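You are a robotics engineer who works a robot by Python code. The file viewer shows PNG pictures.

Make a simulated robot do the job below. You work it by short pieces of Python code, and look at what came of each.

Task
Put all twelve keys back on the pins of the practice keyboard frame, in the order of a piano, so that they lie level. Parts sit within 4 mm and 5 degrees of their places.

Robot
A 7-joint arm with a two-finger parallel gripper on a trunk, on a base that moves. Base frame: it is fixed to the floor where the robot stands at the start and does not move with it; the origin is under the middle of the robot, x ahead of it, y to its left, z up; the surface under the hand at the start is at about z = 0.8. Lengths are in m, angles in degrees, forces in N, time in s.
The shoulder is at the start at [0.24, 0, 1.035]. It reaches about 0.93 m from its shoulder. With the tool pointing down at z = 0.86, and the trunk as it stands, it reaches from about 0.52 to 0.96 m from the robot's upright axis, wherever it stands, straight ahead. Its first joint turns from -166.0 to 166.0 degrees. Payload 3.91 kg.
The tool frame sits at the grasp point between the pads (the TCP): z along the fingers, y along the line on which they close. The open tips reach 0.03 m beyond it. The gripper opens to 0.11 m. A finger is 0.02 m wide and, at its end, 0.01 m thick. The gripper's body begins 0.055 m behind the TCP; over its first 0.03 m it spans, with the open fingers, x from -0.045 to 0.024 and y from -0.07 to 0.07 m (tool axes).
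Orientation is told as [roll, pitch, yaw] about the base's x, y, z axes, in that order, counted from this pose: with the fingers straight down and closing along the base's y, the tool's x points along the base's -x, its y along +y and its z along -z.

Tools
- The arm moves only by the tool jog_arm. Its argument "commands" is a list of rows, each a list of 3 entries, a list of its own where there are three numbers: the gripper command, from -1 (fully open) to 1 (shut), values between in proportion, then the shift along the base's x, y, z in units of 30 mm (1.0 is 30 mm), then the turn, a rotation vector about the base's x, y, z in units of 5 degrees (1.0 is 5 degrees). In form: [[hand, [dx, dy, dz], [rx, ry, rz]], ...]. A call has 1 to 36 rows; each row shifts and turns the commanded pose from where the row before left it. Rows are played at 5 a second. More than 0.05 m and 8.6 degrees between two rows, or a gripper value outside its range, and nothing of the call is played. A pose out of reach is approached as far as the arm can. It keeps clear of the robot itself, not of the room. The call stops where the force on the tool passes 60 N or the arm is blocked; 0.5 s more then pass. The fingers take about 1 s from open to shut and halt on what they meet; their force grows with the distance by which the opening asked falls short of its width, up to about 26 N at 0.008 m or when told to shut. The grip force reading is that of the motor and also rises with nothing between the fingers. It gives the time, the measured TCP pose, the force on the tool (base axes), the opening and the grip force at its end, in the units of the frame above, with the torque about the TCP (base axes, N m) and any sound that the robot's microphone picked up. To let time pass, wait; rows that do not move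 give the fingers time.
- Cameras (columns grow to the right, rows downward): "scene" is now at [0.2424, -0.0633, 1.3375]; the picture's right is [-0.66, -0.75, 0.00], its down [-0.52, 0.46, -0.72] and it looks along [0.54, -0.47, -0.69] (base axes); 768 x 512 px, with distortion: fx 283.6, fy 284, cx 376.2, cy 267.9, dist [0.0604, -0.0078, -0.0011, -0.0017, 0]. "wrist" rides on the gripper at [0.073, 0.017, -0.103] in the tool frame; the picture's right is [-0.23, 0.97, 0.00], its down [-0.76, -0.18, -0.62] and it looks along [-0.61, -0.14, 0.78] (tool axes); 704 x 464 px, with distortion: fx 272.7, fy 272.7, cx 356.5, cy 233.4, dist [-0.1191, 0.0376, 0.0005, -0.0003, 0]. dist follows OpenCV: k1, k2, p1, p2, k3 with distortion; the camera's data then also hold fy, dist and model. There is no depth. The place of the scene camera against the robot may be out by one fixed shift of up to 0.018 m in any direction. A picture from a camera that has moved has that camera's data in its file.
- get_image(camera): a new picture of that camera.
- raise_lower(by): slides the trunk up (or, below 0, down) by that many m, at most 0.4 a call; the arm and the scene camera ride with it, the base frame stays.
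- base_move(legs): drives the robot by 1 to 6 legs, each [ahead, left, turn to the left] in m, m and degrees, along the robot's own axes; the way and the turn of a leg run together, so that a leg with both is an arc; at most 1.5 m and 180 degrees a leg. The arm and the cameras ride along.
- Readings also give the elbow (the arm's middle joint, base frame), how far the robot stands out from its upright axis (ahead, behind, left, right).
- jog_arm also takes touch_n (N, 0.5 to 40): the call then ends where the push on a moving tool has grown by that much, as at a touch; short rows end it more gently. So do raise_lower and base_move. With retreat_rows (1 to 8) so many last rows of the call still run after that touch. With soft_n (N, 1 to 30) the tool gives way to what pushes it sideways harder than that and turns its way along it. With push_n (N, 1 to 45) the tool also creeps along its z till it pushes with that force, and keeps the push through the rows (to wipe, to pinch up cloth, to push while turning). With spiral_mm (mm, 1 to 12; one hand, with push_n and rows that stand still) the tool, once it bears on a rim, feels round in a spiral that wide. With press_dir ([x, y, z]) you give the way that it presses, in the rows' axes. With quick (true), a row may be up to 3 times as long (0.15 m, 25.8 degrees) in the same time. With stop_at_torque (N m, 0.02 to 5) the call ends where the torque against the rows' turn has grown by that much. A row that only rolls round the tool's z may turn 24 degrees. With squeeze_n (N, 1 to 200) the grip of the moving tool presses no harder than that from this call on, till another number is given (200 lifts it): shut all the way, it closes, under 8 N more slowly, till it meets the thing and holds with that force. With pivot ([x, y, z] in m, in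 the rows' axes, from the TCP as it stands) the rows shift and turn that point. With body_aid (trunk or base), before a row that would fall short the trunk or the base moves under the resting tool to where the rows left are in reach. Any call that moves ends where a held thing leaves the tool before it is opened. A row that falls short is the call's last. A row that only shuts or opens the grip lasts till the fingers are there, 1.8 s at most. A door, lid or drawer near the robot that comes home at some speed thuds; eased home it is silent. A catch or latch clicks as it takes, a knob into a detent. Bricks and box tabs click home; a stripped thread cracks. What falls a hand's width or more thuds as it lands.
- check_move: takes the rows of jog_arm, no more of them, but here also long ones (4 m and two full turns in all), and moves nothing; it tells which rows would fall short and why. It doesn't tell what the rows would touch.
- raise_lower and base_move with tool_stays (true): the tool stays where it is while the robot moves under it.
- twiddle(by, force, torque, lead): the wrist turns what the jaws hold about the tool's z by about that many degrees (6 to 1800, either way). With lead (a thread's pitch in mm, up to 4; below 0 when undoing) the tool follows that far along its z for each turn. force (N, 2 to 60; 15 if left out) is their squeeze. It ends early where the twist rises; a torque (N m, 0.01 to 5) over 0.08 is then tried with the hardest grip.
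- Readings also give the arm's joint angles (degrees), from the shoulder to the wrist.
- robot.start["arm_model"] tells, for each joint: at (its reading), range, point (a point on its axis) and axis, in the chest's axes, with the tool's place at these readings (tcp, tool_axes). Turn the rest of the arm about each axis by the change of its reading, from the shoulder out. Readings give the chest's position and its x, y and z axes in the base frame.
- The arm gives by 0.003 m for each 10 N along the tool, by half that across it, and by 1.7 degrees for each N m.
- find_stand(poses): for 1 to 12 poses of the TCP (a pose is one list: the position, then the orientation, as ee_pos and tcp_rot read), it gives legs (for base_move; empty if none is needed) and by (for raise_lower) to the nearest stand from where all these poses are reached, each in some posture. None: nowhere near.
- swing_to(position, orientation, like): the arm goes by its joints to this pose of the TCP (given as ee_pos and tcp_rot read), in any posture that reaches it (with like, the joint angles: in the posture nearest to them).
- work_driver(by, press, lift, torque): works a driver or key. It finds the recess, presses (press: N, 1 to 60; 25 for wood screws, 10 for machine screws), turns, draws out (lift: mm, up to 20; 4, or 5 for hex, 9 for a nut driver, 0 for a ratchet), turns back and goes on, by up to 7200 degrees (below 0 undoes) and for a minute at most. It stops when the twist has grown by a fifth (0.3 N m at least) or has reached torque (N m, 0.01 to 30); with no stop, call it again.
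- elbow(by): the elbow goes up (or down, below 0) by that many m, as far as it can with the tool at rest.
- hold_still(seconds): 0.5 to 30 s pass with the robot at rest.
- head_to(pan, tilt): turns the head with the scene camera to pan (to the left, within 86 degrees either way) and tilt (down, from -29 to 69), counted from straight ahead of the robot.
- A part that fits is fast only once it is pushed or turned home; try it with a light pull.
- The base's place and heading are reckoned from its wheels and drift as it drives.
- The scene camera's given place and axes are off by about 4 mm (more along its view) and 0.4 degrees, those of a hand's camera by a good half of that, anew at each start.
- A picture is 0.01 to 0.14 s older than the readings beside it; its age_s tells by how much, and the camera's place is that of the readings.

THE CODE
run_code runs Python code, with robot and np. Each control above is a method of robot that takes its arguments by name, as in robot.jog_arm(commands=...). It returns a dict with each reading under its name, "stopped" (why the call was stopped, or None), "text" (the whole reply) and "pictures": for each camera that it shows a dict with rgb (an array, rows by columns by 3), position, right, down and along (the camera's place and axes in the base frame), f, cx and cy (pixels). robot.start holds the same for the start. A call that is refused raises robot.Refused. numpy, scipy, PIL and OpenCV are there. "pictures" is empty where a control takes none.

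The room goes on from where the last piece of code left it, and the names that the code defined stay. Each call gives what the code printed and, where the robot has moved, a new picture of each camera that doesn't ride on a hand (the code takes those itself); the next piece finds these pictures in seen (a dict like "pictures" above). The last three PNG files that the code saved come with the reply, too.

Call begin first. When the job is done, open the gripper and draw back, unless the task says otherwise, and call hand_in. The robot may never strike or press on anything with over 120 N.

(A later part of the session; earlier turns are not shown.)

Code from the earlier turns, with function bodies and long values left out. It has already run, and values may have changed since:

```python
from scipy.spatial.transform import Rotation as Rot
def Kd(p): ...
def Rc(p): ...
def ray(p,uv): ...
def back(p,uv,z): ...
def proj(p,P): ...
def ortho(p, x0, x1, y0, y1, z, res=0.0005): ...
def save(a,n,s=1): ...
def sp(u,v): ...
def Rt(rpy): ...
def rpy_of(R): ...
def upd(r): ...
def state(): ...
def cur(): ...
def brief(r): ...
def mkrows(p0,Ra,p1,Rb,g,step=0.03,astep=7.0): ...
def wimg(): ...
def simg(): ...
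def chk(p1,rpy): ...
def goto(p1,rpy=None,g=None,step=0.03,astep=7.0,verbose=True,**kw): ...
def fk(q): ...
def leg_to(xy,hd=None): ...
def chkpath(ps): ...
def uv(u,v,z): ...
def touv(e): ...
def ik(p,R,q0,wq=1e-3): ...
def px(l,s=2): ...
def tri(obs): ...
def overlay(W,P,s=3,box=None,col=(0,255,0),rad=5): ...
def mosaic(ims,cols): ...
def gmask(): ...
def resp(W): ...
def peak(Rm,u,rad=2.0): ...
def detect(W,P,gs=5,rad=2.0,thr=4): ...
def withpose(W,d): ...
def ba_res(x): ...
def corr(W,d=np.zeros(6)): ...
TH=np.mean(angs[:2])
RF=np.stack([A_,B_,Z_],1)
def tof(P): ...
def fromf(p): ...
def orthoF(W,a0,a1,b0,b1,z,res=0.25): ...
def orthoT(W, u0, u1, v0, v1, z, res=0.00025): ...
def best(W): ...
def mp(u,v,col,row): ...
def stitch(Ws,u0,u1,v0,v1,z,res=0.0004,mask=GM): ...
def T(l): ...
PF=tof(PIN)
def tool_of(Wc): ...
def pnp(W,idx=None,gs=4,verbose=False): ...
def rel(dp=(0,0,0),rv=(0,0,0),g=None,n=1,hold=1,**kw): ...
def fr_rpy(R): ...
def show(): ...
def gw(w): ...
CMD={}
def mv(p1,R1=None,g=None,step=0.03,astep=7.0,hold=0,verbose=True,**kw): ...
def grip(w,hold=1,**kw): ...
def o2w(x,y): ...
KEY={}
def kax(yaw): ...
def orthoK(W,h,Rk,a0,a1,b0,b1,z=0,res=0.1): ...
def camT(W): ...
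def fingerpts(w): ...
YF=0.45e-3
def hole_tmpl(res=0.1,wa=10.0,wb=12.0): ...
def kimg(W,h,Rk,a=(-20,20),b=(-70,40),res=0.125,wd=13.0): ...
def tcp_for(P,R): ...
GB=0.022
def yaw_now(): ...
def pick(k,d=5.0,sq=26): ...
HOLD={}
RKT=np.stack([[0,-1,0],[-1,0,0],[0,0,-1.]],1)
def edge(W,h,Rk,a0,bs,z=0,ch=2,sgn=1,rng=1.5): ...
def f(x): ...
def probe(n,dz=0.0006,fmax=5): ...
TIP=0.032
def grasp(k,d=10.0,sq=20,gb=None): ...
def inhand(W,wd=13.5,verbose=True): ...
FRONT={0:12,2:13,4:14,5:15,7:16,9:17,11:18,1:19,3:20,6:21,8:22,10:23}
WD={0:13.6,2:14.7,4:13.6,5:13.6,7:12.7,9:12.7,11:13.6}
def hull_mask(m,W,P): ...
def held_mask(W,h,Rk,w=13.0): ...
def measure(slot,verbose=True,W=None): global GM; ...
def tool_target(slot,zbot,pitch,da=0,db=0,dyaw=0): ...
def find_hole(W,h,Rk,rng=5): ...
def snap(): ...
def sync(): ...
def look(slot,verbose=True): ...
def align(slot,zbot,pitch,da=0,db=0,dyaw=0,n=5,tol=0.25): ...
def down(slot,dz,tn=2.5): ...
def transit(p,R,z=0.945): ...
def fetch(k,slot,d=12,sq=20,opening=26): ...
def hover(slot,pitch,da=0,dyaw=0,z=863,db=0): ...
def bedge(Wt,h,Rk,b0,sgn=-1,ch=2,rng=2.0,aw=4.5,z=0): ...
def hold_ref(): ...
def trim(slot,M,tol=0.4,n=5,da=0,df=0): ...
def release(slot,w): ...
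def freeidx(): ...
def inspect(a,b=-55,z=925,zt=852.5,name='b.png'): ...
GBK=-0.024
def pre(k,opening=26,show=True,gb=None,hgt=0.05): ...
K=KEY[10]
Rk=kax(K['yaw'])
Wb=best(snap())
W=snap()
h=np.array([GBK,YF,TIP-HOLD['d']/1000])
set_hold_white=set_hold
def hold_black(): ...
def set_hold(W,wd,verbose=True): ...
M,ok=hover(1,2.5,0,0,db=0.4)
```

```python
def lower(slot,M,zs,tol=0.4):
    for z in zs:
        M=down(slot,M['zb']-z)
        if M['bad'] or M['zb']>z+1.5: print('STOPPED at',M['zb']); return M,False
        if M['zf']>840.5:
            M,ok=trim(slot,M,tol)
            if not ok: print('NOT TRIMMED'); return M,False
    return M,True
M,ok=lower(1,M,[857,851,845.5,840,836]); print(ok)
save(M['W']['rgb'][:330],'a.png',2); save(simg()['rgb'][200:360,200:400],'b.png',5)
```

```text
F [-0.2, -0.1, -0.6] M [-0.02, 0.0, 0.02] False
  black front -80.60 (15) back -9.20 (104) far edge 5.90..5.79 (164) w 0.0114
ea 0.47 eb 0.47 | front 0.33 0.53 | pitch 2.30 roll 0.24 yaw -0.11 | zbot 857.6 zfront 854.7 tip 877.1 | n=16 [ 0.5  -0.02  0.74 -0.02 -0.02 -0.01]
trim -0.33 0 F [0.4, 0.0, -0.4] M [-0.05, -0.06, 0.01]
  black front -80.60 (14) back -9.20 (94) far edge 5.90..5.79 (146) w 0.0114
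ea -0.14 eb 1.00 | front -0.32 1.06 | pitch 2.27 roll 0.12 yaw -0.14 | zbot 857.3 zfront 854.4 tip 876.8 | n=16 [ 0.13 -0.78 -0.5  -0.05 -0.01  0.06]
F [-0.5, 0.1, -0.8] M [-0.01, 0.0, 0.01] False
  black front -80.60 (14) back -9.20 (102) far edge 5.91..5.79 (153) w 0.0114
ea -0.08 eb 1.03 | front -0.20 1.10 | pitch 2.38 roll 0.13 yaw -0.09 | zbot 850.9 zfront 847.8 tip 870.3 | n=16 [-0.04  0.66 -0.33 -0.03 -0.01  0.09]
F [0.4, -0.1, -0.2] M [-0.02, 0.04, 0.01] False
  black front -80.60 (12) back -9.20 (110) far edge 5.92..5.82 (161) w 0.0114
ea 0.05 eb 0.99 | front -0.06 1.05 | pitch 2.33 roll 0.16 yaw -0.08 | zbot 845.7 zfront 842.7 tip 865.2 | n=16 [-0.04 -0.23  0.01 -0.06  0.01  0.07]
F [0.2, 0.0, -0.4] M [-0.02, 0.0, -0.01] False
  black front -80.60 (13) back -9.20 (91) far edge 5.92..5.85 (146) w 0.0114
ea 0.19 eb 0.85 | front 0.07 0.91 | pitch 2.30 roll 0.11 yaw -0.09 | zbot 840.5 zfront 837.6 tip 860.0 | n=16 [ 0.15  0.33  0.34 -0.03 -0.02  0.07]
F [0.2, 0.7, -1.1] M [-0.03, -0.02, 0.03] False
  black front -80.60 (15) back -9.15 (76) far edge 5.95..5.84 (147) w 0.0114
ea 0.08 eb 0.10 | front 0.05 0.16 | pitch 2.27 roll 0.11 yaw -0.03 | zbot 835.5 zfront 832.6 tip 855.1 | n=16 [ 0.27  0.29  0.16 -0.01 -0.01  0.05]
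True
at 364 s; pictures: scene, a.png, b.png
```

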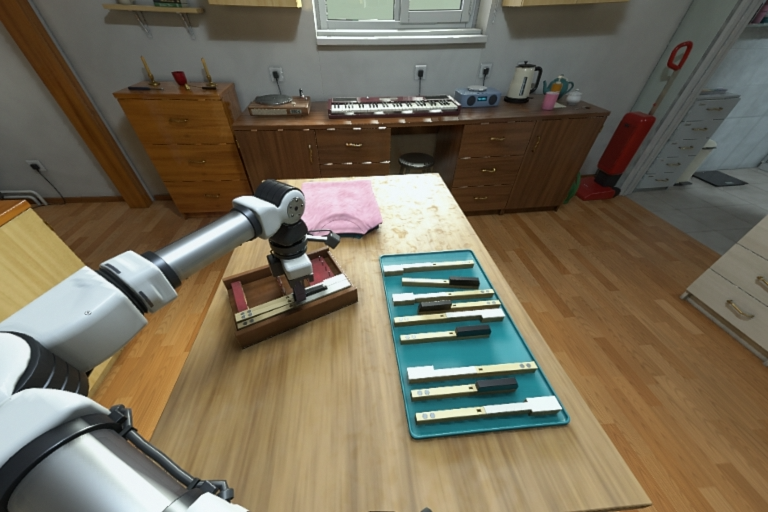

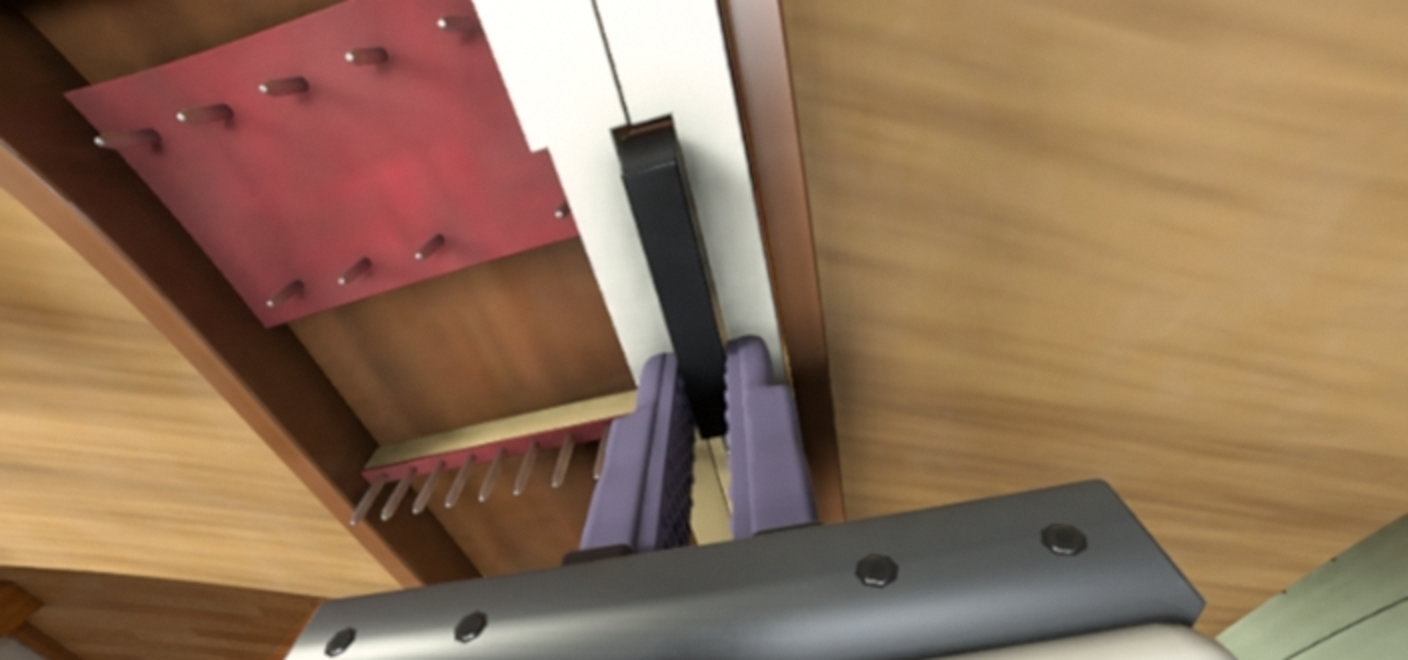

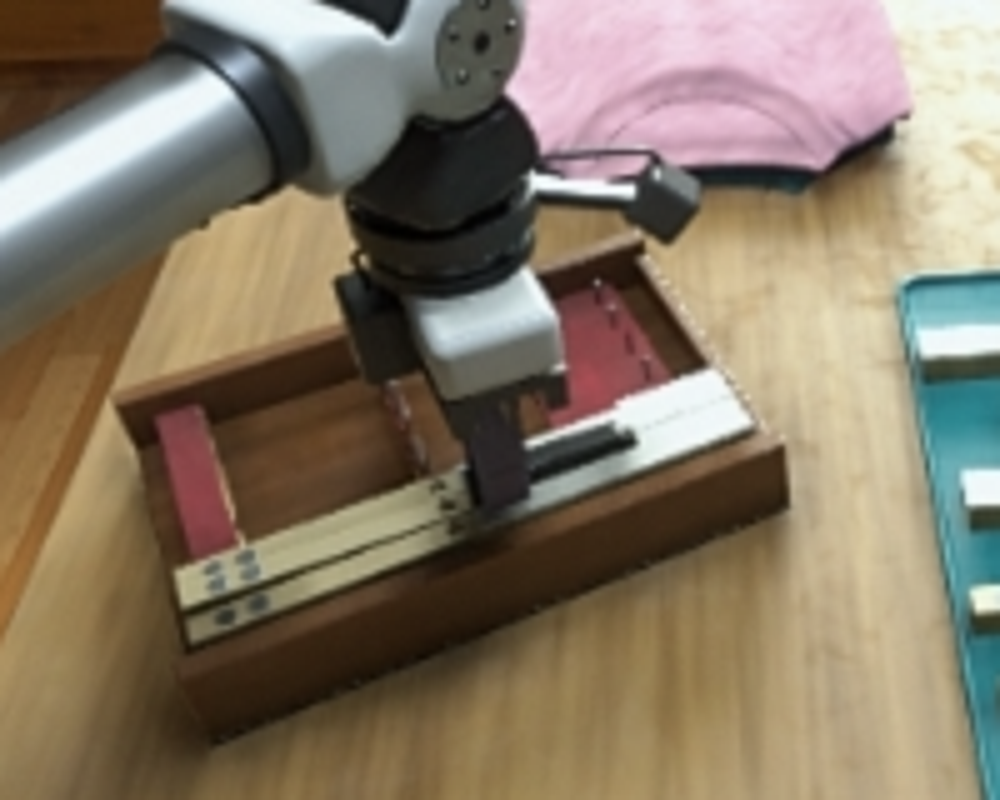

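```python
Wrel=release(1,17)
Wi=inspect(-40); save(simg()['rgb'][230:360,210:380],'a.png',6)
for k in (2,6,7,9):
    K=KEY[k]; P=K['h']+kax(K['yaw'])[:,1]*GB+[0,0,0.02]
    for j2,j3 in ((92,91),(105,75),(118,62),(70,112)):
        out=[]
        for j7 in (-150,150):
            q,e=ik(P,Rt([0,0,K['yaw']]),np.array([-25,j2,j3,115,j3,95,j7],float),wq=1e-3); 
            if e<0.05: out.append(q.round(0))
        print(k,j2,out)
```

```text
t=365.0 pos=[0.7434, -0.2767, 0.8877] rot=[0.0, -2.4, 97.0] F=[0.3, 0.5, -0.7] M=[0.04, 0.0, 0.01] w=0.0172 ff=0.1 stop=None
up F [-0.3, 0.2, -0.9]
pnp [ 0.2724  0.5184  0.1601  0.017  -0.0055  0.0045] 15
2 92 [array([-24.,  89.,  89., 126.,  90.,  92., 167.])]
2 105 [array([-24.,  94.,  91., 126.,  87.,  87., 167.])]
2 118 [array([-23.,  99.,  94., 126.,  85.,  82., 167.])]
2 70 [array([-23.,  81.,  85., 126.,  94., 100., 167.])]
6 92 [array([ -22.,   89.,   89.,   99.,   90.,   91., -168.])]
6 105 [array([ -22.,   93.,   92.,   99.,   87.,   87., -168.])]
6 118 [array([ -21.,   97.,   96.,   99.,   84.,   83., -168.])]
6 70 [array([ -21.,   83.,   83.,   99.,   96.,   98., -168.])]
7 92 [array([ -20.,   90.,   89.,   91.,   90.,   91., -162.])]
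7 105 [array([ -20.,   93.,   92.,   91.,   87.,   88., -162.])]
7 118 [array([ -19.,   96.,   96.,   91.,   84.,   84., -162.])]
7 70 [array([ -19.,   84.,   83.,   91.,   96.,   97., -162.])]
9 92 [array([ -10.,   90.,   89.,   62.,   90.,   91., -143.])]
9 105 [array([ -10.,   92.,   92.,   62.,   88.,   89., -143.])]
9 118 [array([ -10.,   93.,   94.,   62.,   85.,   88., -143.])]
9 70 [array([ -10.,   87.,   85.,   62.,   95.,   93., -143.])]
at 368 s; pictures: scene, b.png, a.png
```

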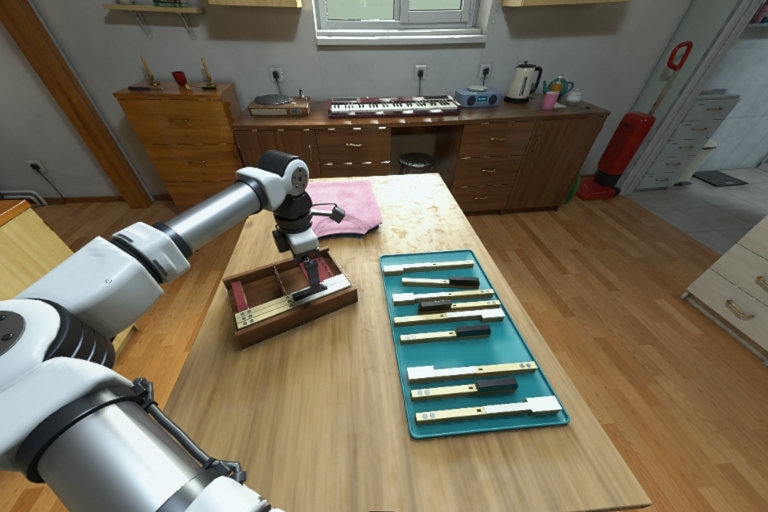

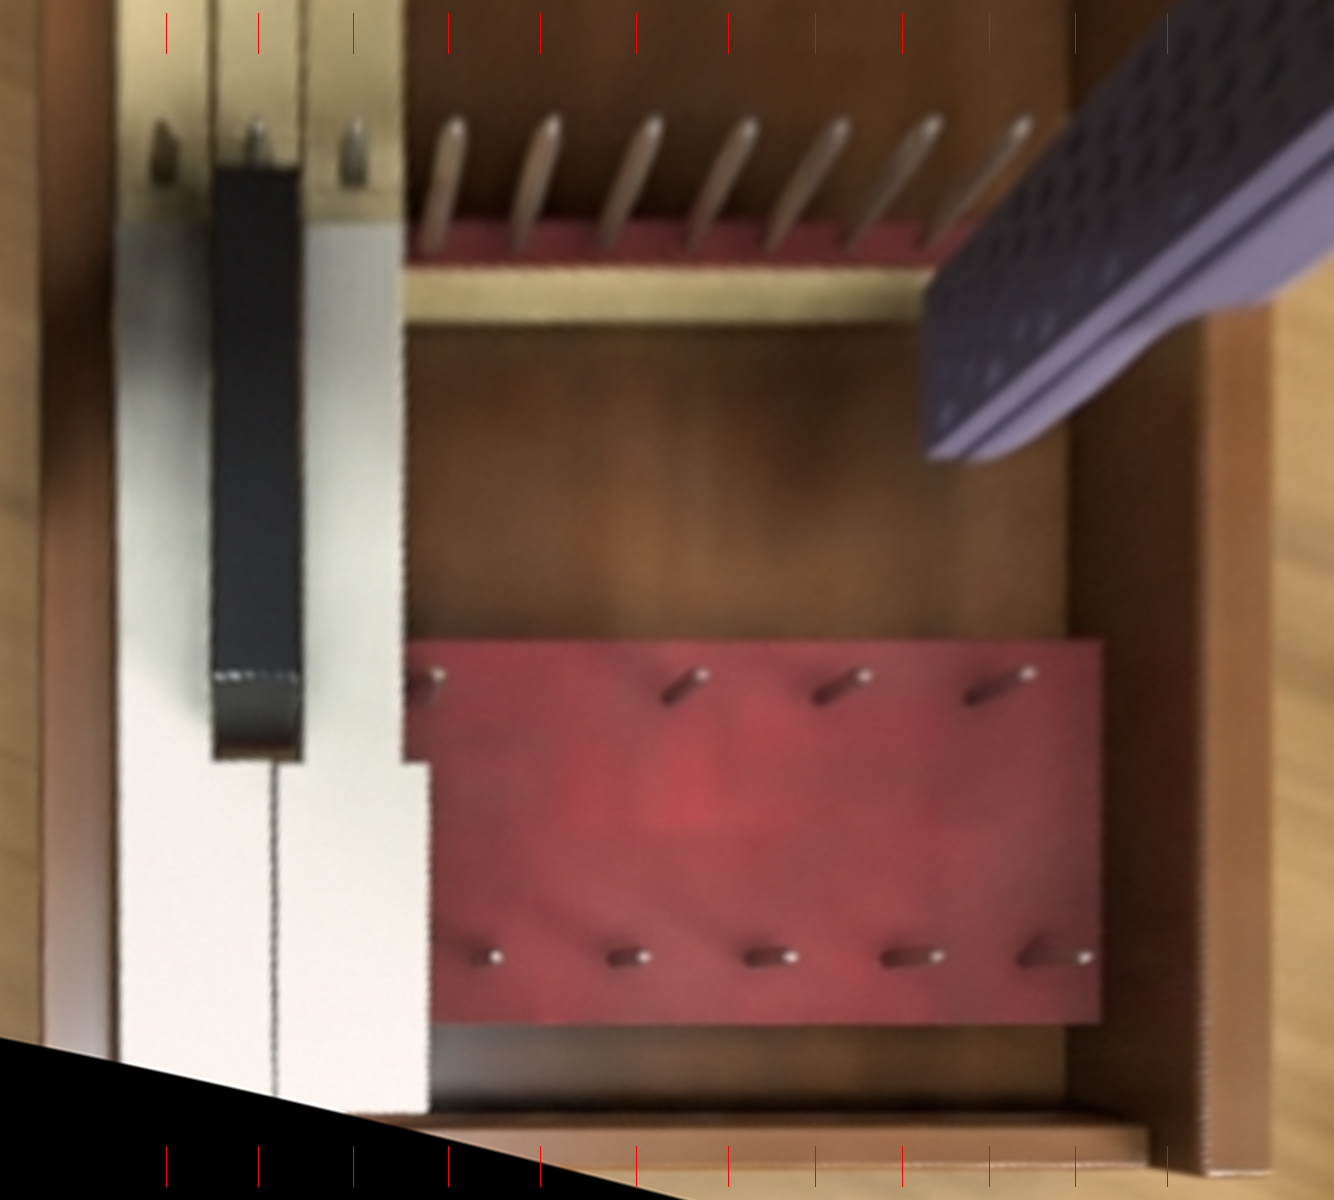

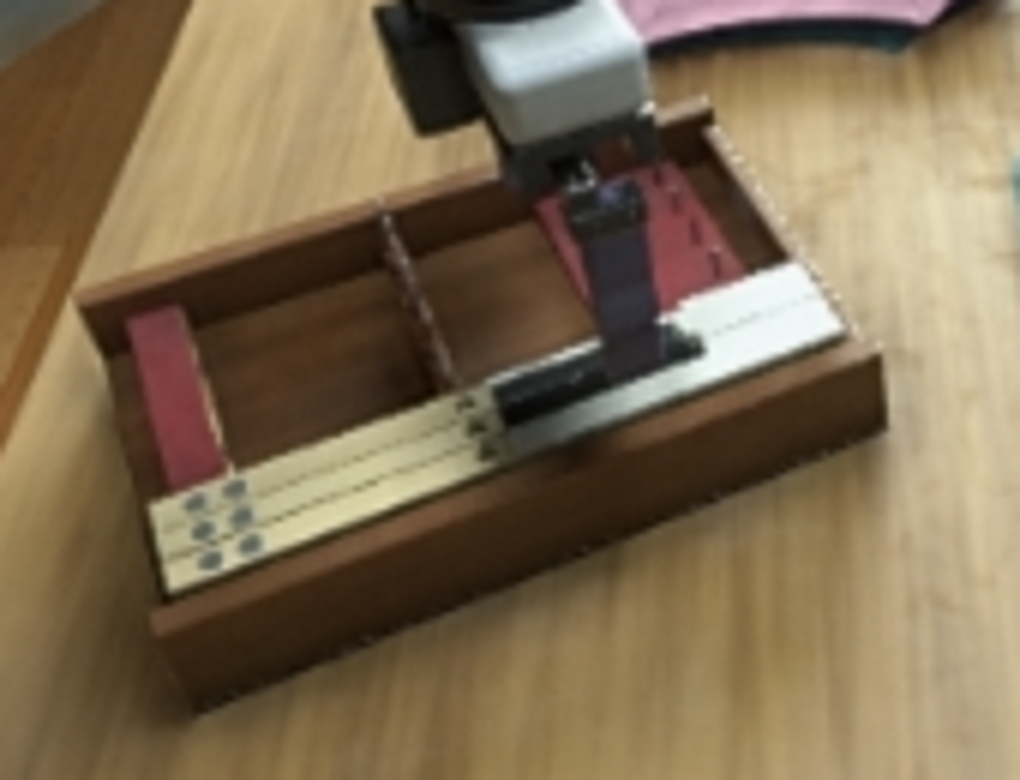

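```python
def travel(xy,yaw,turn=None,z=0.945,g=None):
    # turn: signed total change of yaw (else the shortest way)
    c=CMD['p']
    if c[2]<z-0.005: mv(np.r_[c[:2],z],verbose=False,step=0.02)
    y0=yaw_now(); dy=(yaw-y0+180)%360-180
    if turn is not None and np.sign(dy)!=np.sign(turn): dy+=360*np.sign(turn)
    n=int(np.ceil(abs(dy)/100+1e-6)); p0=CMD['p'].copy(); p1=np.r_[xy[:2],z]
    for i in range(1,n+1):
        r=mv(p0+(p1-p0)*i/n,[0,0,y0+dy*i/n],g=g,step=0.025,astep=6,verbose=False)
        if r['bad']: raise RuntimeError('travel')
    print('q',r['joint angles'])
def lift_white(slot):
    hold_ref(); HOLD['wd']=WD[slot]
    r=mv(CMD['p']+[0,0,0.006],step=0.002,verbose=False); set_hold(snap(),WD[slot])
    r=mv(CMD['p']+[0,0,0.035],step=0.008,verbose=False)
    if r['bad']: raise RuntimeError('lift')
    set_hold(snap(),WD[slot])
K=KEY[2]; travel(K['h']+kax(K['yaw'])[:,1]*GB,K['yaw'],turn=-1,g=gw(20))
pre(2,20,hgt=0.055)
save(K['W']['rgb'][:330],'a.png',2)
```

```text
q [-22.3, 95.9, 74.9, 123.0, 76.4, 99.5, 166.5]
hole [-1.07  1.34] 0.956 q [-23.   91.1  83.7 125.6  85.1  94.6 166.1]
off [1.9  1.33 1.87] [-0.29 -0.17 -0.16]
at 380 s; pictures: scene, pre.png, a.png
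```

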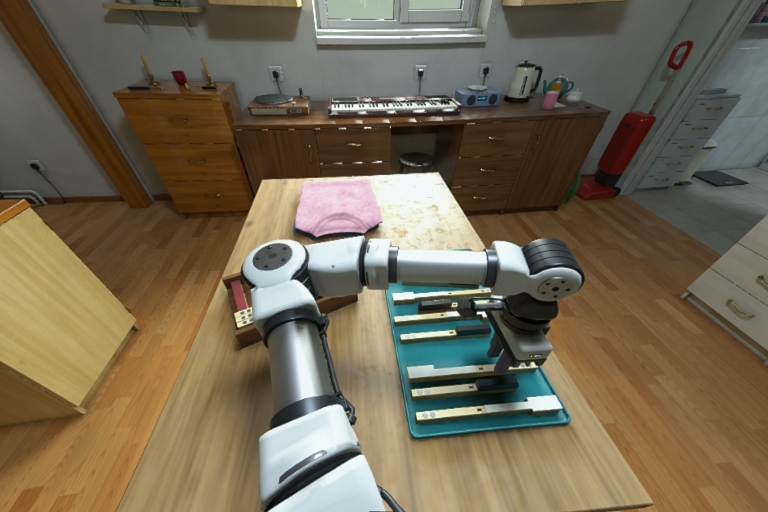

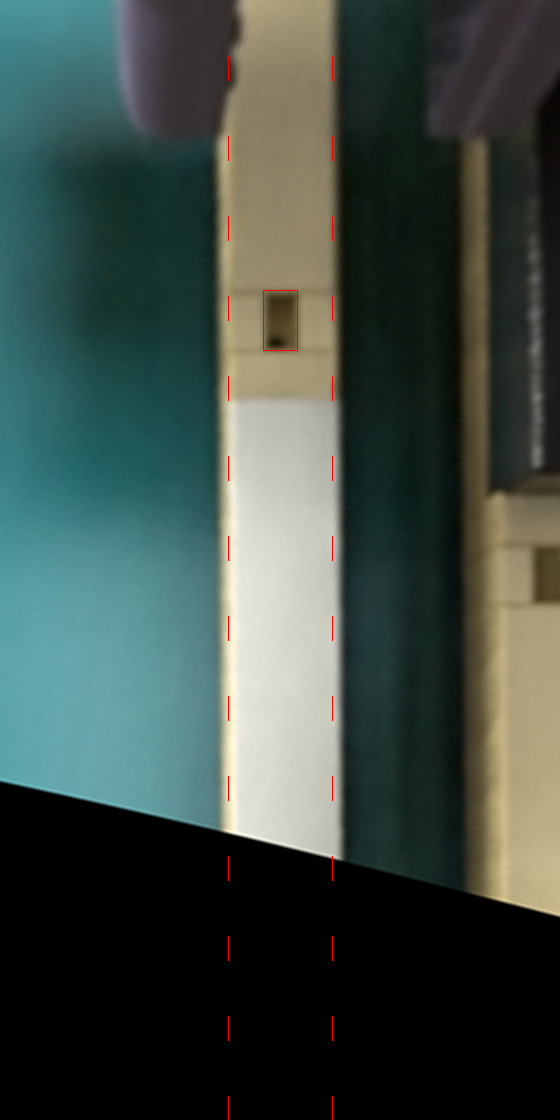

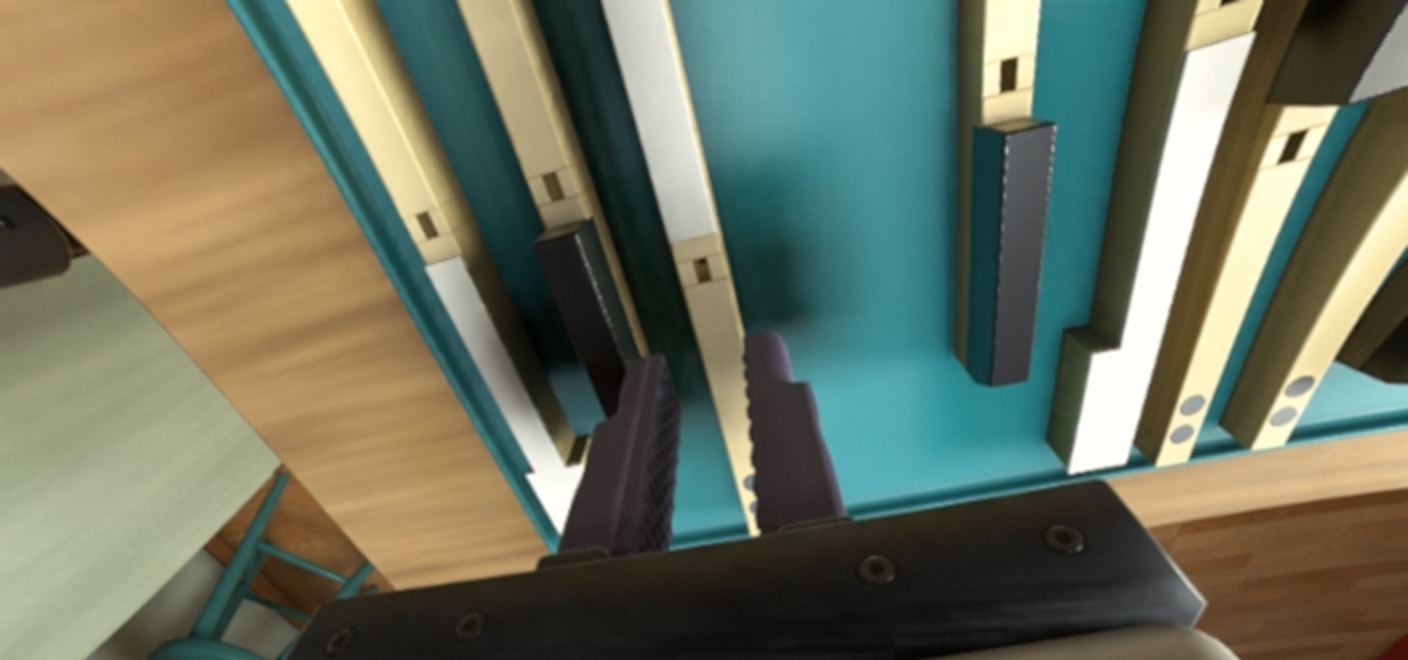

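```python
K=KEY[2]; K['yaw']+=0.35; K['off']=K['off']-kax(K['yaw'])[:,0]*0.0003
grasp(2,11,20); lift_white(4)
p,R=tool_target(4,869,2.0); travel(p,90+TH,turn=+1)
M,ok=hover(4,2.0,0.1,0.1)
save(M['W']['rgb'][:330],'a.png',2)
```

```text
t=383.0 pos=[0.4538, -0.5883, 0.8412] rot=[0.1, -0.3, -106.0] F=[0.3, 0.4, -0.1] M=[-0.01, 0.01, 0.01] w=0.0128 ff=17.3 stop=None
depth 10.62 [   0.2656   -0.3077 -106.068 ]
  ivory edge at -10.0
  sink 0.15 h [21.97  0.71 21.53] hole [0.03 0.24] line a0=-0.33 yaw=0.35 width 15.53..15.18 w 0.0128
  sink 0.15 h [21.97  0.75 21.53] hole [0.08 0.12] line a0=-0.43 yaw=0.21 width 15.41..15.31 w 0.0128
q [-68.0, 103.4, 86.5, 91.9, 76.6, 92.9, 41.1]
  sink 0.45 h [21.97  0.05 21.83] hole [ 0.43 -0.22] line a0=0.64 yaw=0.05 width 14.00..13.94 w 0.0128
ea -2.86 eb -1.67 | front -2.94 -1.60 | pitch 1.89 roll -0.22 yaw -0.04 | zbot 867.7 zfront 863.8 tip 876.3 | n=11 [-0.49  0.3   0.35 -0.02  0.02 -0.01]
  sink 0.45 h [21.97  0.04 21.83] hole [ 0.42 -0.23] line a0=0.68 yaw=-0.03 width 13.98..13.93 w 0.0128
ea 0.65 eb 0.33 | front 0.35 0.41 | pitch 1.90 roll -0.27 yaw -0.15 | zbot 863.9 zfront 860.0 tip 872.4 | n=9 [ 0.16  0.2   0.86 -0.03 -0.01  0.01]
  sink 0.45 h [21.97  0.05 21.83] hole [ 0.41 -0.21] line a0=0.68 yaw=-0.01 width 13.96..13.91 w 0.0128
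ea 0.28 eb -0.54 | front 0.89 -0.48 | pitch 2.18 roll 0.21 yaw 0.30 | zbot 862.6 zfront 858.1 tip 871.2 | n=10 [ 0.57 -0.18  0.86 -0.05 -0.03  0.06]
  sink 0.45 h [21.97  0.03 21.83] hole [ 0.42 -0.22] line a0=0.70 yaw=-0.05 width 13.94..13.95 w 0.0128
ea -0.28 eb 0.82 | front -0.46 0.89 | pitch 1.96 roll -0.22 yaw -0.09 | zbot 862.7 zfront 858.6 tip 871.2 | n=10 [ 0.25 -0.1   0.06 -0.03  0.   -0.04]
  sink 0.45 h [21.97  0.05 21.83] hole [ 0.41 -0.2 ] line a0=0.67 yaw=0.01 width 13.98..13.91 w 0.0128
ea 0.33 eb -0.69 | front 1.22 -0.64 | pitch 2.16 roll 0.36 yaw 0.44 | zbot 863.4 zfront 859.0 tip 872.1 | n=10 [-0.01 -0.32  1.07 -0.04 -0.   -0.02]
  sink 0.45 h [21.97  0.04 21.83] hole [ 0.42 -0.23] line a0=0.69 yaw=-0.04 width 13.96..13.93 w 0.0128
ea 0.13 eb -0.39 | front -0.18 -0.31 | pitch 1.98 roll -0.19 yaw -0.16 | zbot 863.1 zfront 859.0 tip 871.6 | n=10 [ 0.43  0.16 -0.08 -0.03 -0.02  0.04]
aligned False
at 402 s; pictures: scene, a.png
```

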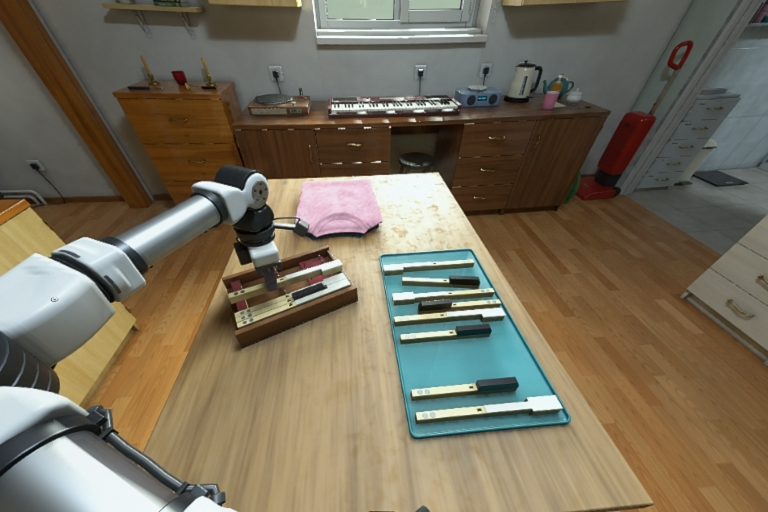

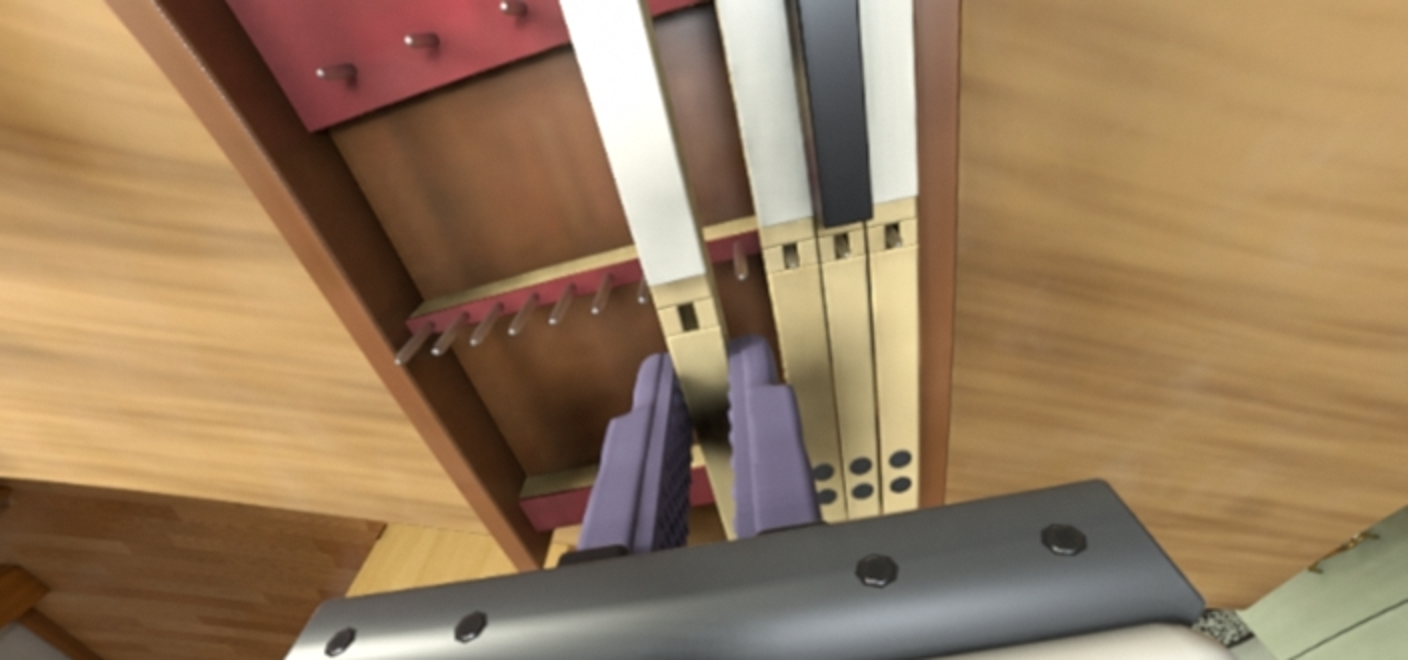

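```python
def align(slot,zbot,pitch,da=0,db=0,dyaw=0,n=6,tol=0.27):
    L=-PF[FRONT[slot],1]; tf=da+np.radians(dyaw)*L
    for i in range(n+1):
        M=look(slot); e=np.array([M['ea']-da,M['eb']-db,M['zb']-zbot]); er=M['rv']-[pitch,0,dyaw]
        ok=abs(e[0])<tol and abs(e[1])<0.7 and abs(M['ef']-tf)<0.5 and abs(er[1])<0.45 and abs(e[2])<1.2 and abs(er[0])<0.5
        if ok or i==n: return M,ok
        cr=np.zeros(3)
        for j,db_ in enumerate((0.45,0.4,np.degrees(0.4/L))):
            if abs(er[j])>db_: cr[j]=-np.sign(er[j])*max(0.04,abs(er[j])-0.28)
        c=-e*np.where(np.abs(e)>1,0.9,0.65)*(np.abs(e)>[0.15,0.4,0.7])
        Rz=Rot.from_rotvec(RF@cr,degrees=True).as_matrix(); H=fromf(M['H']-[0,0,18])
        mv(H+Rz@(CMD['p']-H)+RF@c/1000,Rz@CMD['R'],hold=2,verbose=False,step=0.005)
M,ok=lower(4,M,[857,851,846.5,841,835.3]); print(ok)
if ok:
    Wrel=release(4,17.2); Wi=inspect(-15)
```

```text
F [-0.3, 1.5, -0.1] M [0.04, 0.0, -0.02] False
  sink 0.45 h [21.97  0.04 21.83] hole [ 0.42 -0.23] line a0=0.68 yaw=-0.02 width 13.98..13.87 w 0.0128
ea 0.43 eb 0.50 | front 0.20 0.59 | pitch 2.01 roll -0.22 yaw -0.11 | zbot 857.4 zfront 853.2 tip 866.0 | n=10 [-0.38  0.16 -0.04 -0.05  0.01  0.01]
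trim -0.3 0 F [-1.4, 0.4, -0.6] M [-0.02, 0.01, 0.0]
  sink 0.45 h [21.97  0.05 21.83] hole [ 0.43 -0.23] line a0=0.65 yaw=0.02 width 13.97..13.90 w 0.0128
ea -0.52 eb 0.96 | front -0.61 1.03 | pitch 1.92 roll -0.21 yaw -0.05 | zbot 857.2 zfront 853.3 tip 865.8 | n=10 [-0.19  0.66  0.6  -0.02 -0.    0.01]
trim 0.36 0 F [0.3, -0.4, -0.5] M [0.0, 0.01, -0.02]
  sink 0.45 h [21.97  0.04 21.83] hole [ 0.42 -0.22] line a0=0.68 yaw=-0.03 width 13.98..13.87 w 0.0128
ea 0.44 eb 0.45 | front 0.27 0.53 | pitch 2.07 roll -0.10 yaw -0.09 | zbot 857.1 zfront 852.8 tip 865.7 | n=10 [ 0.12 -0.09  0.71 -0.05 -0.03  0.07]
trim -0.31 0 F [0.7, -0.1, -0.3] M [0.01, -0.02, 0.02]
  sink 0.45 h [21.97  0.04 21.83] hole [ 0.42 -0.23] line a0=0.69 yaw=-0.05 width 13.97..13.89 w 0.0128
ea 0.40 eb 0.41 | front 0.22 0.49 | pitch 2.06 roll -0.11 yaw -0.09 | zbot 857.1 zfront 852.9 tip 865.7 | n=10 [ 0.15 -0.11  0.76 -0.06 -0.03  0.08]
trim -0.28 0 F [1.5, 0.5, -1.1] M [0.02, -0.07, 0.06]
  sink 0.45 h [21.97  0.04 21.83] hole [ 0.43 -0.22] line a0=0.69 yaw=-0.02 width 13.96..13.90 w 0.0128
ea -0.38 eb 0.18 | front -0.49 0.25 | pitch 1.99 roll -0.25 yaw -0.06 | zbot 856.8 zfront 852.7 tip 865.4 | n=10 [ 0.44 -0.63  0.32 -0.05 -0.02  0.05]
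trim 0.27 0 F [0.8, 0.1, -0.5] M [0.0, 0.01, -0.02]
  sink 0.45 h [21.97  0.04 21.83] hole [ 0.42 -0.23] line a0=0.68 yaw=-0.00 width 13.97..13.89 w 0.0128
ea -0.36 eb 0.19 | front -0.54 0.27 | pitch 1.98 roll -0.18 yaw -0.09 | zbot 856.8 zfront 852.7 tip 865.3 | n=10 [ 0.4  -0.64  0.31 -0.05 -0.03  0.05]
F [0.2, 0.3, -1.4] M [-0.01, -0.01, -0.01] False
  sink 0.45 h [21.97  0.04 21.83] hole [ 0.42 -0.22] line a0=0.68 yaw=-0.02 width 13.98..13.87 w 0.0128
ea -0.19 eb 0.18 | front -0.30 0.25 | pitch 1.93 roll -0.23 yaw -0.05 | zbot 851.4 zfront 847.5 tip 860.0 | n=10 [-0.28 -0.45 -0.52 -0.07  0.01 -0.  ]
F [0.2, 0.5, -0.1] M [0.01, -0.02, -0.03] False
  sink 0.45 h [21.97  0.04 21.83] hole [ 0.42 -0.23] line a0=0.68 yaw=-0.02 width 13.98..13.87 w 0.0128
ea -0.10 eb 0.26 | front -0.33 0.34 | pitch 1.97 roll -0.16 yaw -0.11 | zbot 846.6 zfront 842.5 tip 855.1 | n=10 [-0.49 -0.05  0.12 -0.07 -0.    0.04]
F [-0.7, 0.2, 0.1] M [0.02, -0.05, 0.02] False
  sink 0.45 h [21.97  0.04 21.83] hole [ 0.45 -0.24] line a0=0.64 yaw=0.05 width 13.99..13.84 w 0.0128
ea 0.05 eb 0.39 | front 0.03 0.47 | pitch 2.05 roll -0.22 yaw -0.01 | zbot 840.7 zfront 836.5 tip 849.3 | n=10 [-0.15  0.48 -0.36 -0.06  0.01  0.01]
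F [0.2, -0.2, -0.1] M [-0.03, -0.03, 0.01] False
  sink 0.45 h [21.97  0.05 21.83] hole [ 0.39 -0.33] line a0=0.69 yaw=-0.01 width 13.98..13.84 w 0.0128
ea 0.26 eb 0.56 | front -0.02 0.65 | pitch 1.98 roll -0.27 yaw -0.14 | zbot 835.7 zfront 831.6 tip 844.3 | n=10 [ 0.61  0.19  1.1  -0.05 -0.03  0.05]
True
t=413.8 pos=[0.7794, -0.2264, 0.8764] rot=[-0.3, -2.0, 97.0] F=[-0.3, 0.8, 0.0] M=[-0.02, -0.03, 0.03] w=0.0165 ff=0.1 stop=None
up F [0.3, -0.3, 0.6]
pnp [-0.3677  0.2264  1.0514  0.0228  0.0143  0.0014] 15
at 417 s; pictures: scene, b.png
```

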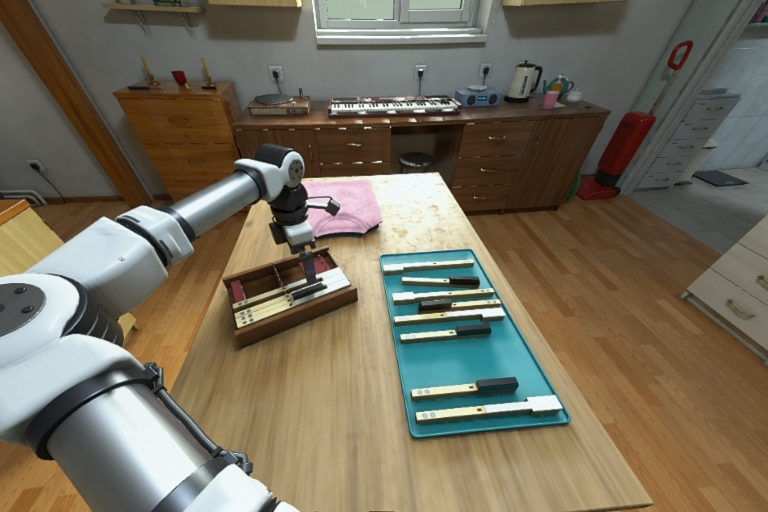

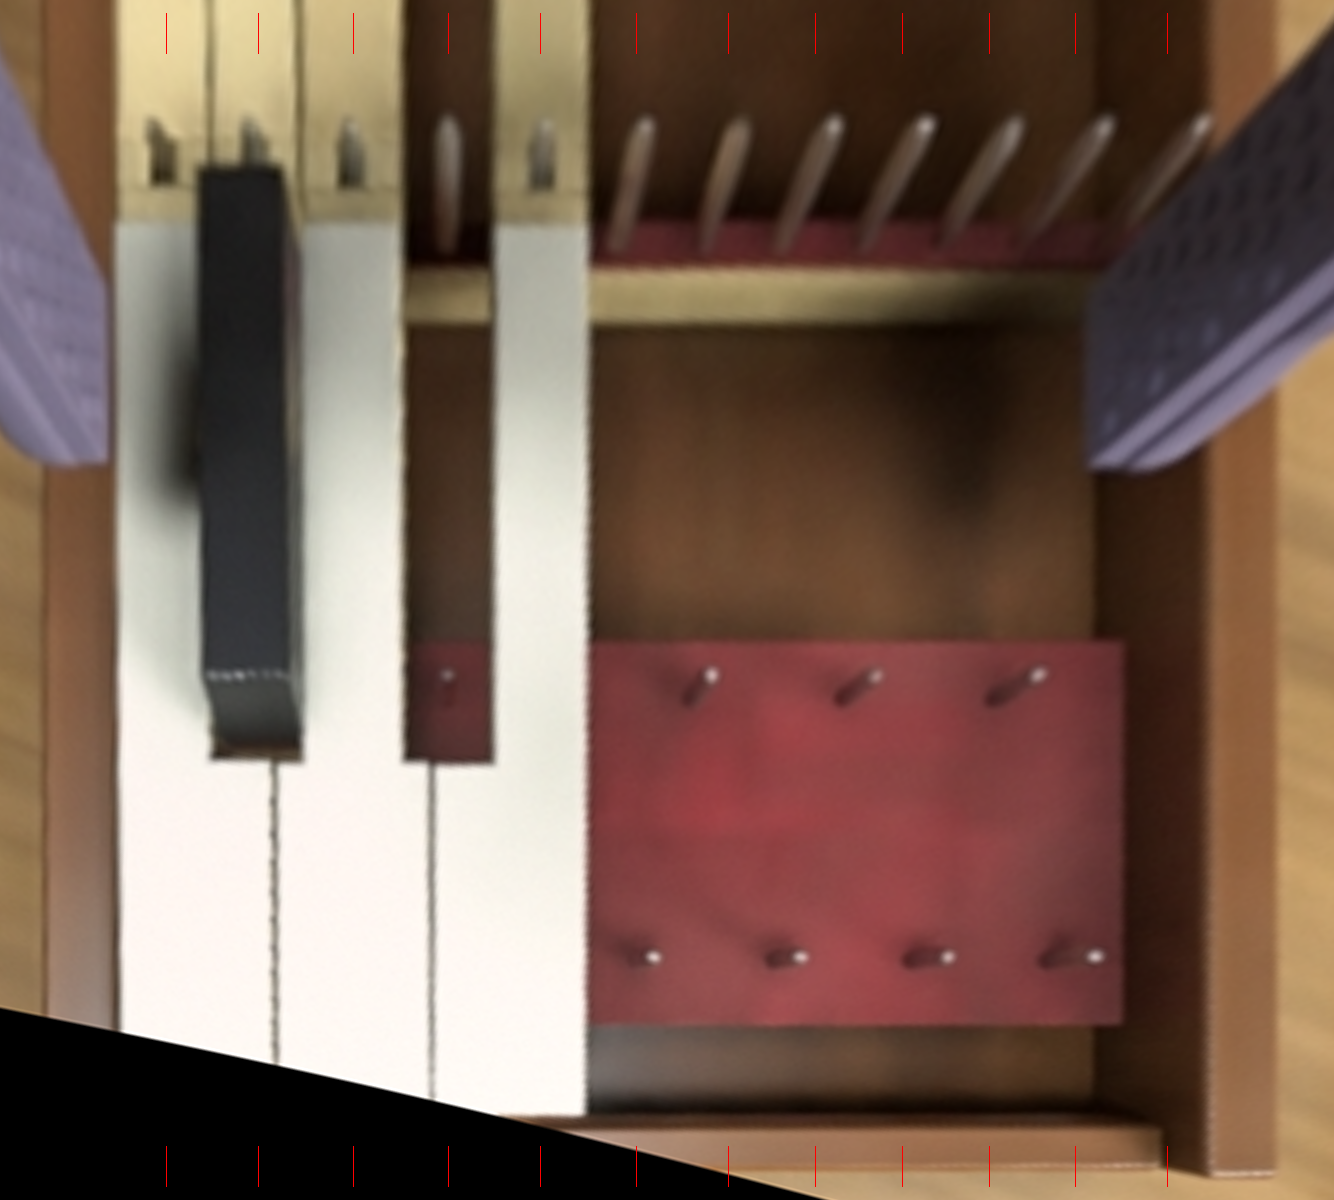

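```python
K=KEY[9]; travel(K['h']+kax(K['yaw'])[:,1]*GB,K['yaw'],turn=+1,g=gw(26))
pre(9,26,hgt=0.05); K['off'][2]*=1.3
grasp(9,9.5,20); lift_white(5)
p,R=tool_target(5,872,4.0); travel(p,90+TH,turn=-1)
M,ok=hover(5,4.0,0.1,0.1,z=866)
save(M['W']['rgb'][:330],'a.png',2)
```

```text
q [-7.3, 109.2, 105.6, 58.0, 65.6, 87.8, -138.5]
hole [0.41 0.53] 0.977 q [  -8.1  104.1  108.5   61.3   68.7   81.4 -140.2]
off [-0.32  0.79 -1.03] [-0.21 -0.01 -0.16]
t=430.4 pos=[0.7535, -0.6656, 0.8417] rot=[-0.1, 0.2, -106.6] F=[0.1, -1.2, 0.2] M=[0.02, -0.02, -0.01] w=0.0127 ff=17.2 stop=None
depth 10.57 [  -0.1014    0.185  -106.607 ]
  ivory edge at -10.05
  sink 0.00 h [22.85  0.8  21.43] hole [-0.03  0.24] line a0=-0.40 yaw=0.07 width 15.47..15.40 w 0.0127
  sink 0.00 h [22.85  0.83 21.43] hole [-0.    0.21] line a0=-0.49 yaw=0.08 width 15.37..15.29 w 0.0127
q [-65.9, 102.4, 86.9, 87.5, 77.4, 93.4, 43.2]
  sink 0.31 h [22.85  0.13 21.74] hole [ 0.34 -0.1 ] line a0=0.61 yaw=-0.10 width 13.90..13.84 w 0.0127
ea 0.02 eb -0.47 | front 0.47 -0.21 | pitch 3.68 roll 0.26 yaw 0.23 | zbot 872.2 zfront 864.6 tip 881.3 | n=7 [ 0.43 -0.05  0.26 -0.01 -0.02  0.02]
  sink 0.31 h [22.85  0.13 21.74] hole [ 0.34 -0.1 ] line a0=0.60 yaw=-0.08 width 13.92..13.82 w 0.0127
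ea 0.02 eb -0.42 | front 0.61 -0.14 | pitch 3.74 roll 0.13 yaw 0.29 | zbot 866.5 zfront 858.8 tip 875.7 | n=7 [-0.02  0.01 -0.11 -0.02 -0.   -0.  ]
aligned True
at 445 s; pictures: scene, pre.png, a.png
```

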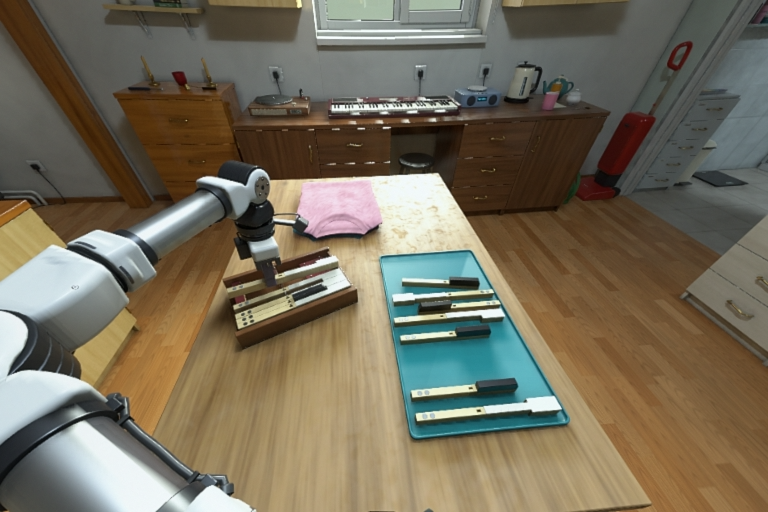

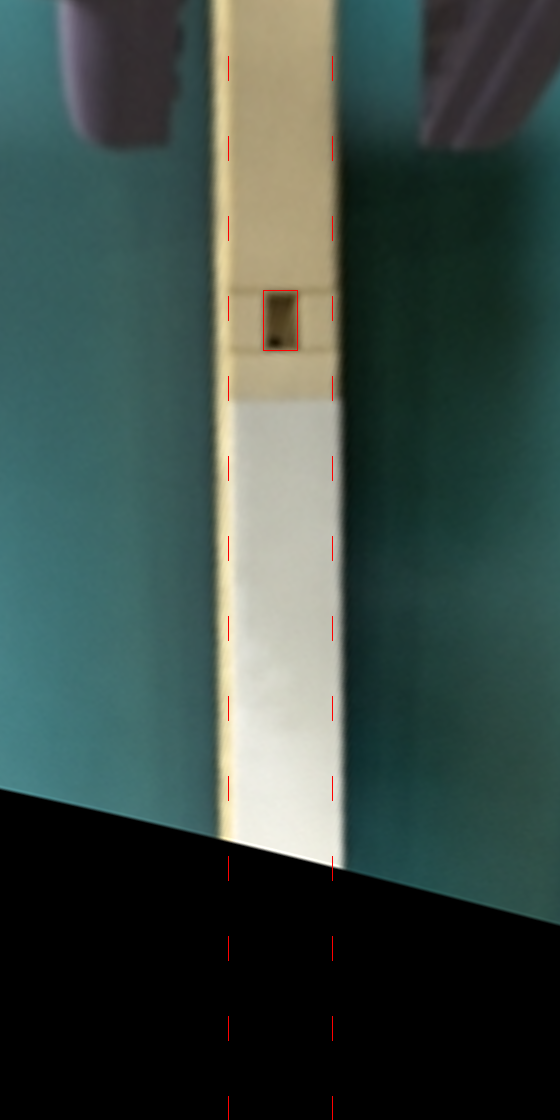

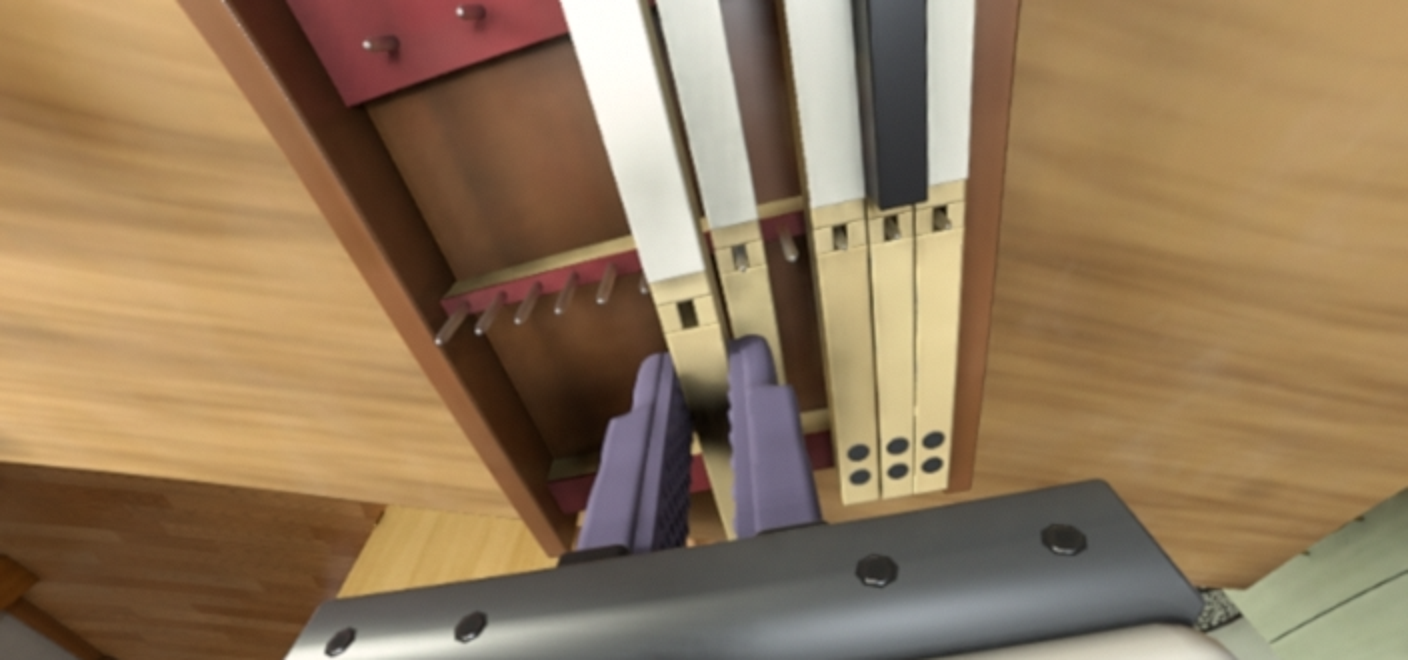

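```python
M=down(5,6)
M,ok=trim(5,M,0.4,3,da=0.1,df=0.1)
M,ok=lower(5,M,[855,851,846.3],tol=0.5); print(ok)
save(M['W']['rgb'][:330],'a.png',2); save(simg()['rgb'][230:360,210:380],'b.png',6)
```

```text
F [-0.9, 0.1, -1.0] M [0.01, 0.0, -0.01] False
  sink 0.31 h [22.85  0.14 21.74] hole [ 0.33 -0.1 ] line a0=0.59 yaw=-0.05 width 13.91..13.79 w 0.0127
ea 0.71 eb 0.03 | front 1.19 0.29 | pitch 3.69 roll 0.20 yaw 0.24 | zbot 860.0 zfront 852.4 tip 869.2 | n=7 [ 0.21  0.08  0.08 -0.02 -0.02  0.01]
trim -0.43 -0.04 F [0.6, 0.1, -0.2] M [-0.01, -0.01, -0.02]
  sink 0.31 h [22.85  0.14 21.74] hole [ 0.33 -0.1 ] line a0=0.59 yaw=-0.05 width 13.91..13.79 w 0.0127
ea 0.61 eb 0.05 | front 1.11 0.31 | pitch 3.68 roll 0.21 yaw 0.25 | zbot 860.2 zfront 852.6 tip 869.3 | n=7 [ 0.14  0.01  0.22 -0.02 -0.01  0.02]
trim -0.36 -0.04 F [0.1, 0.5, -1.5] M [0.01, -0.01, -0.01]
  sink 0.31 h [22.85  0.14 21.74] hole [ 0.33 -0.1 ] line a0=0.61 yaw=-0.09 width 13.90..13.82 w 0.0127
ea -0.37 eb 0.40 | front 0.11 0.66 | pitch 3.66 roll 0.18 yaw 0.24 | zbot 860.1 zfront 852.6 tip 869.2 | n=8 [-0.12  0.1   0.11 -0.02 -0.02  0.04]
trim 0.33 -0.04 F [0.6, -0.9, -0.4] M [0.01, 0.01, -0.01]
  sink 0.31 h [22.85  0.14 21.74] hole [ 0.33 -0.1 ] line a0=0.58 yaw=-0.05 width 13.93..13.79 w 0.0127
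ea -0.28 eb 0.48 | front 0.25 0.75 | pitch 3.66 roll 0.18 yaw 0.26 | zbot 860.0 zfront 852.5 tip 869.1 | n=8 [-0.06  0.21 -0.   -0.02 -0.02  0.03]
F [0.5, -0.2, 0.0] M [0.01, -0.03, -0.01] False
  sink 0.31 h [22.85  0.15 21.74] hole [ 0.32 -0.09] line a0=0.58 yaw=-0.05 width 13.90..13.81 w 0.0127
ea -0.16 eb 0.51 | front 0.38 0.78 | pitch 3.70 roll 0.14 yaw 0.27 | zbot 855.0 zfront 847.4 tip 864.1 | n=8 [-0.01 -0.71  0.37 -0.04 -0.   -0.  ]
F [1.2, -0.1, -0.8] M [-0.01, 0.0, 0.02] False
  sink 0.31 h [22.85  0.15 21.74] hole [ 0.32 -0.09] line a0=0.57 yaw=-0.05 width 13.91..13.83 w 0.0127
ea -0.10 eb 0.54 | front 0.46 0.80 | pitch 3.61 roll 0.14 yaw 0.28 | zbot 851.0 zfront 843.6 tip 860.1 | n=8 [ 0.05  0.55  0.29 -0.02 -0.01  0.03]
F [-0.9, -0.2, -0.5] M [0.0, -0.03, 0.01] False
  sink 0.31 h [22.85  0.16 21.74] hole [ 0.31 -0.11] line a0=0.57 yaw=-0.08 width 13.94..13.83 w 0.0127
ea 0.01 eb 0.49 | front 0.50 0.75 | pitch 3.65 roll 0.25 yaw 0.25 | zbot 846.7 zfront 839.2 tip 855.8 | n=8 [-0.51 -0.62  0.88 -0.04 -0.01  0.03]
True
at 453 s; pictures: scene, a.png, b.png
```

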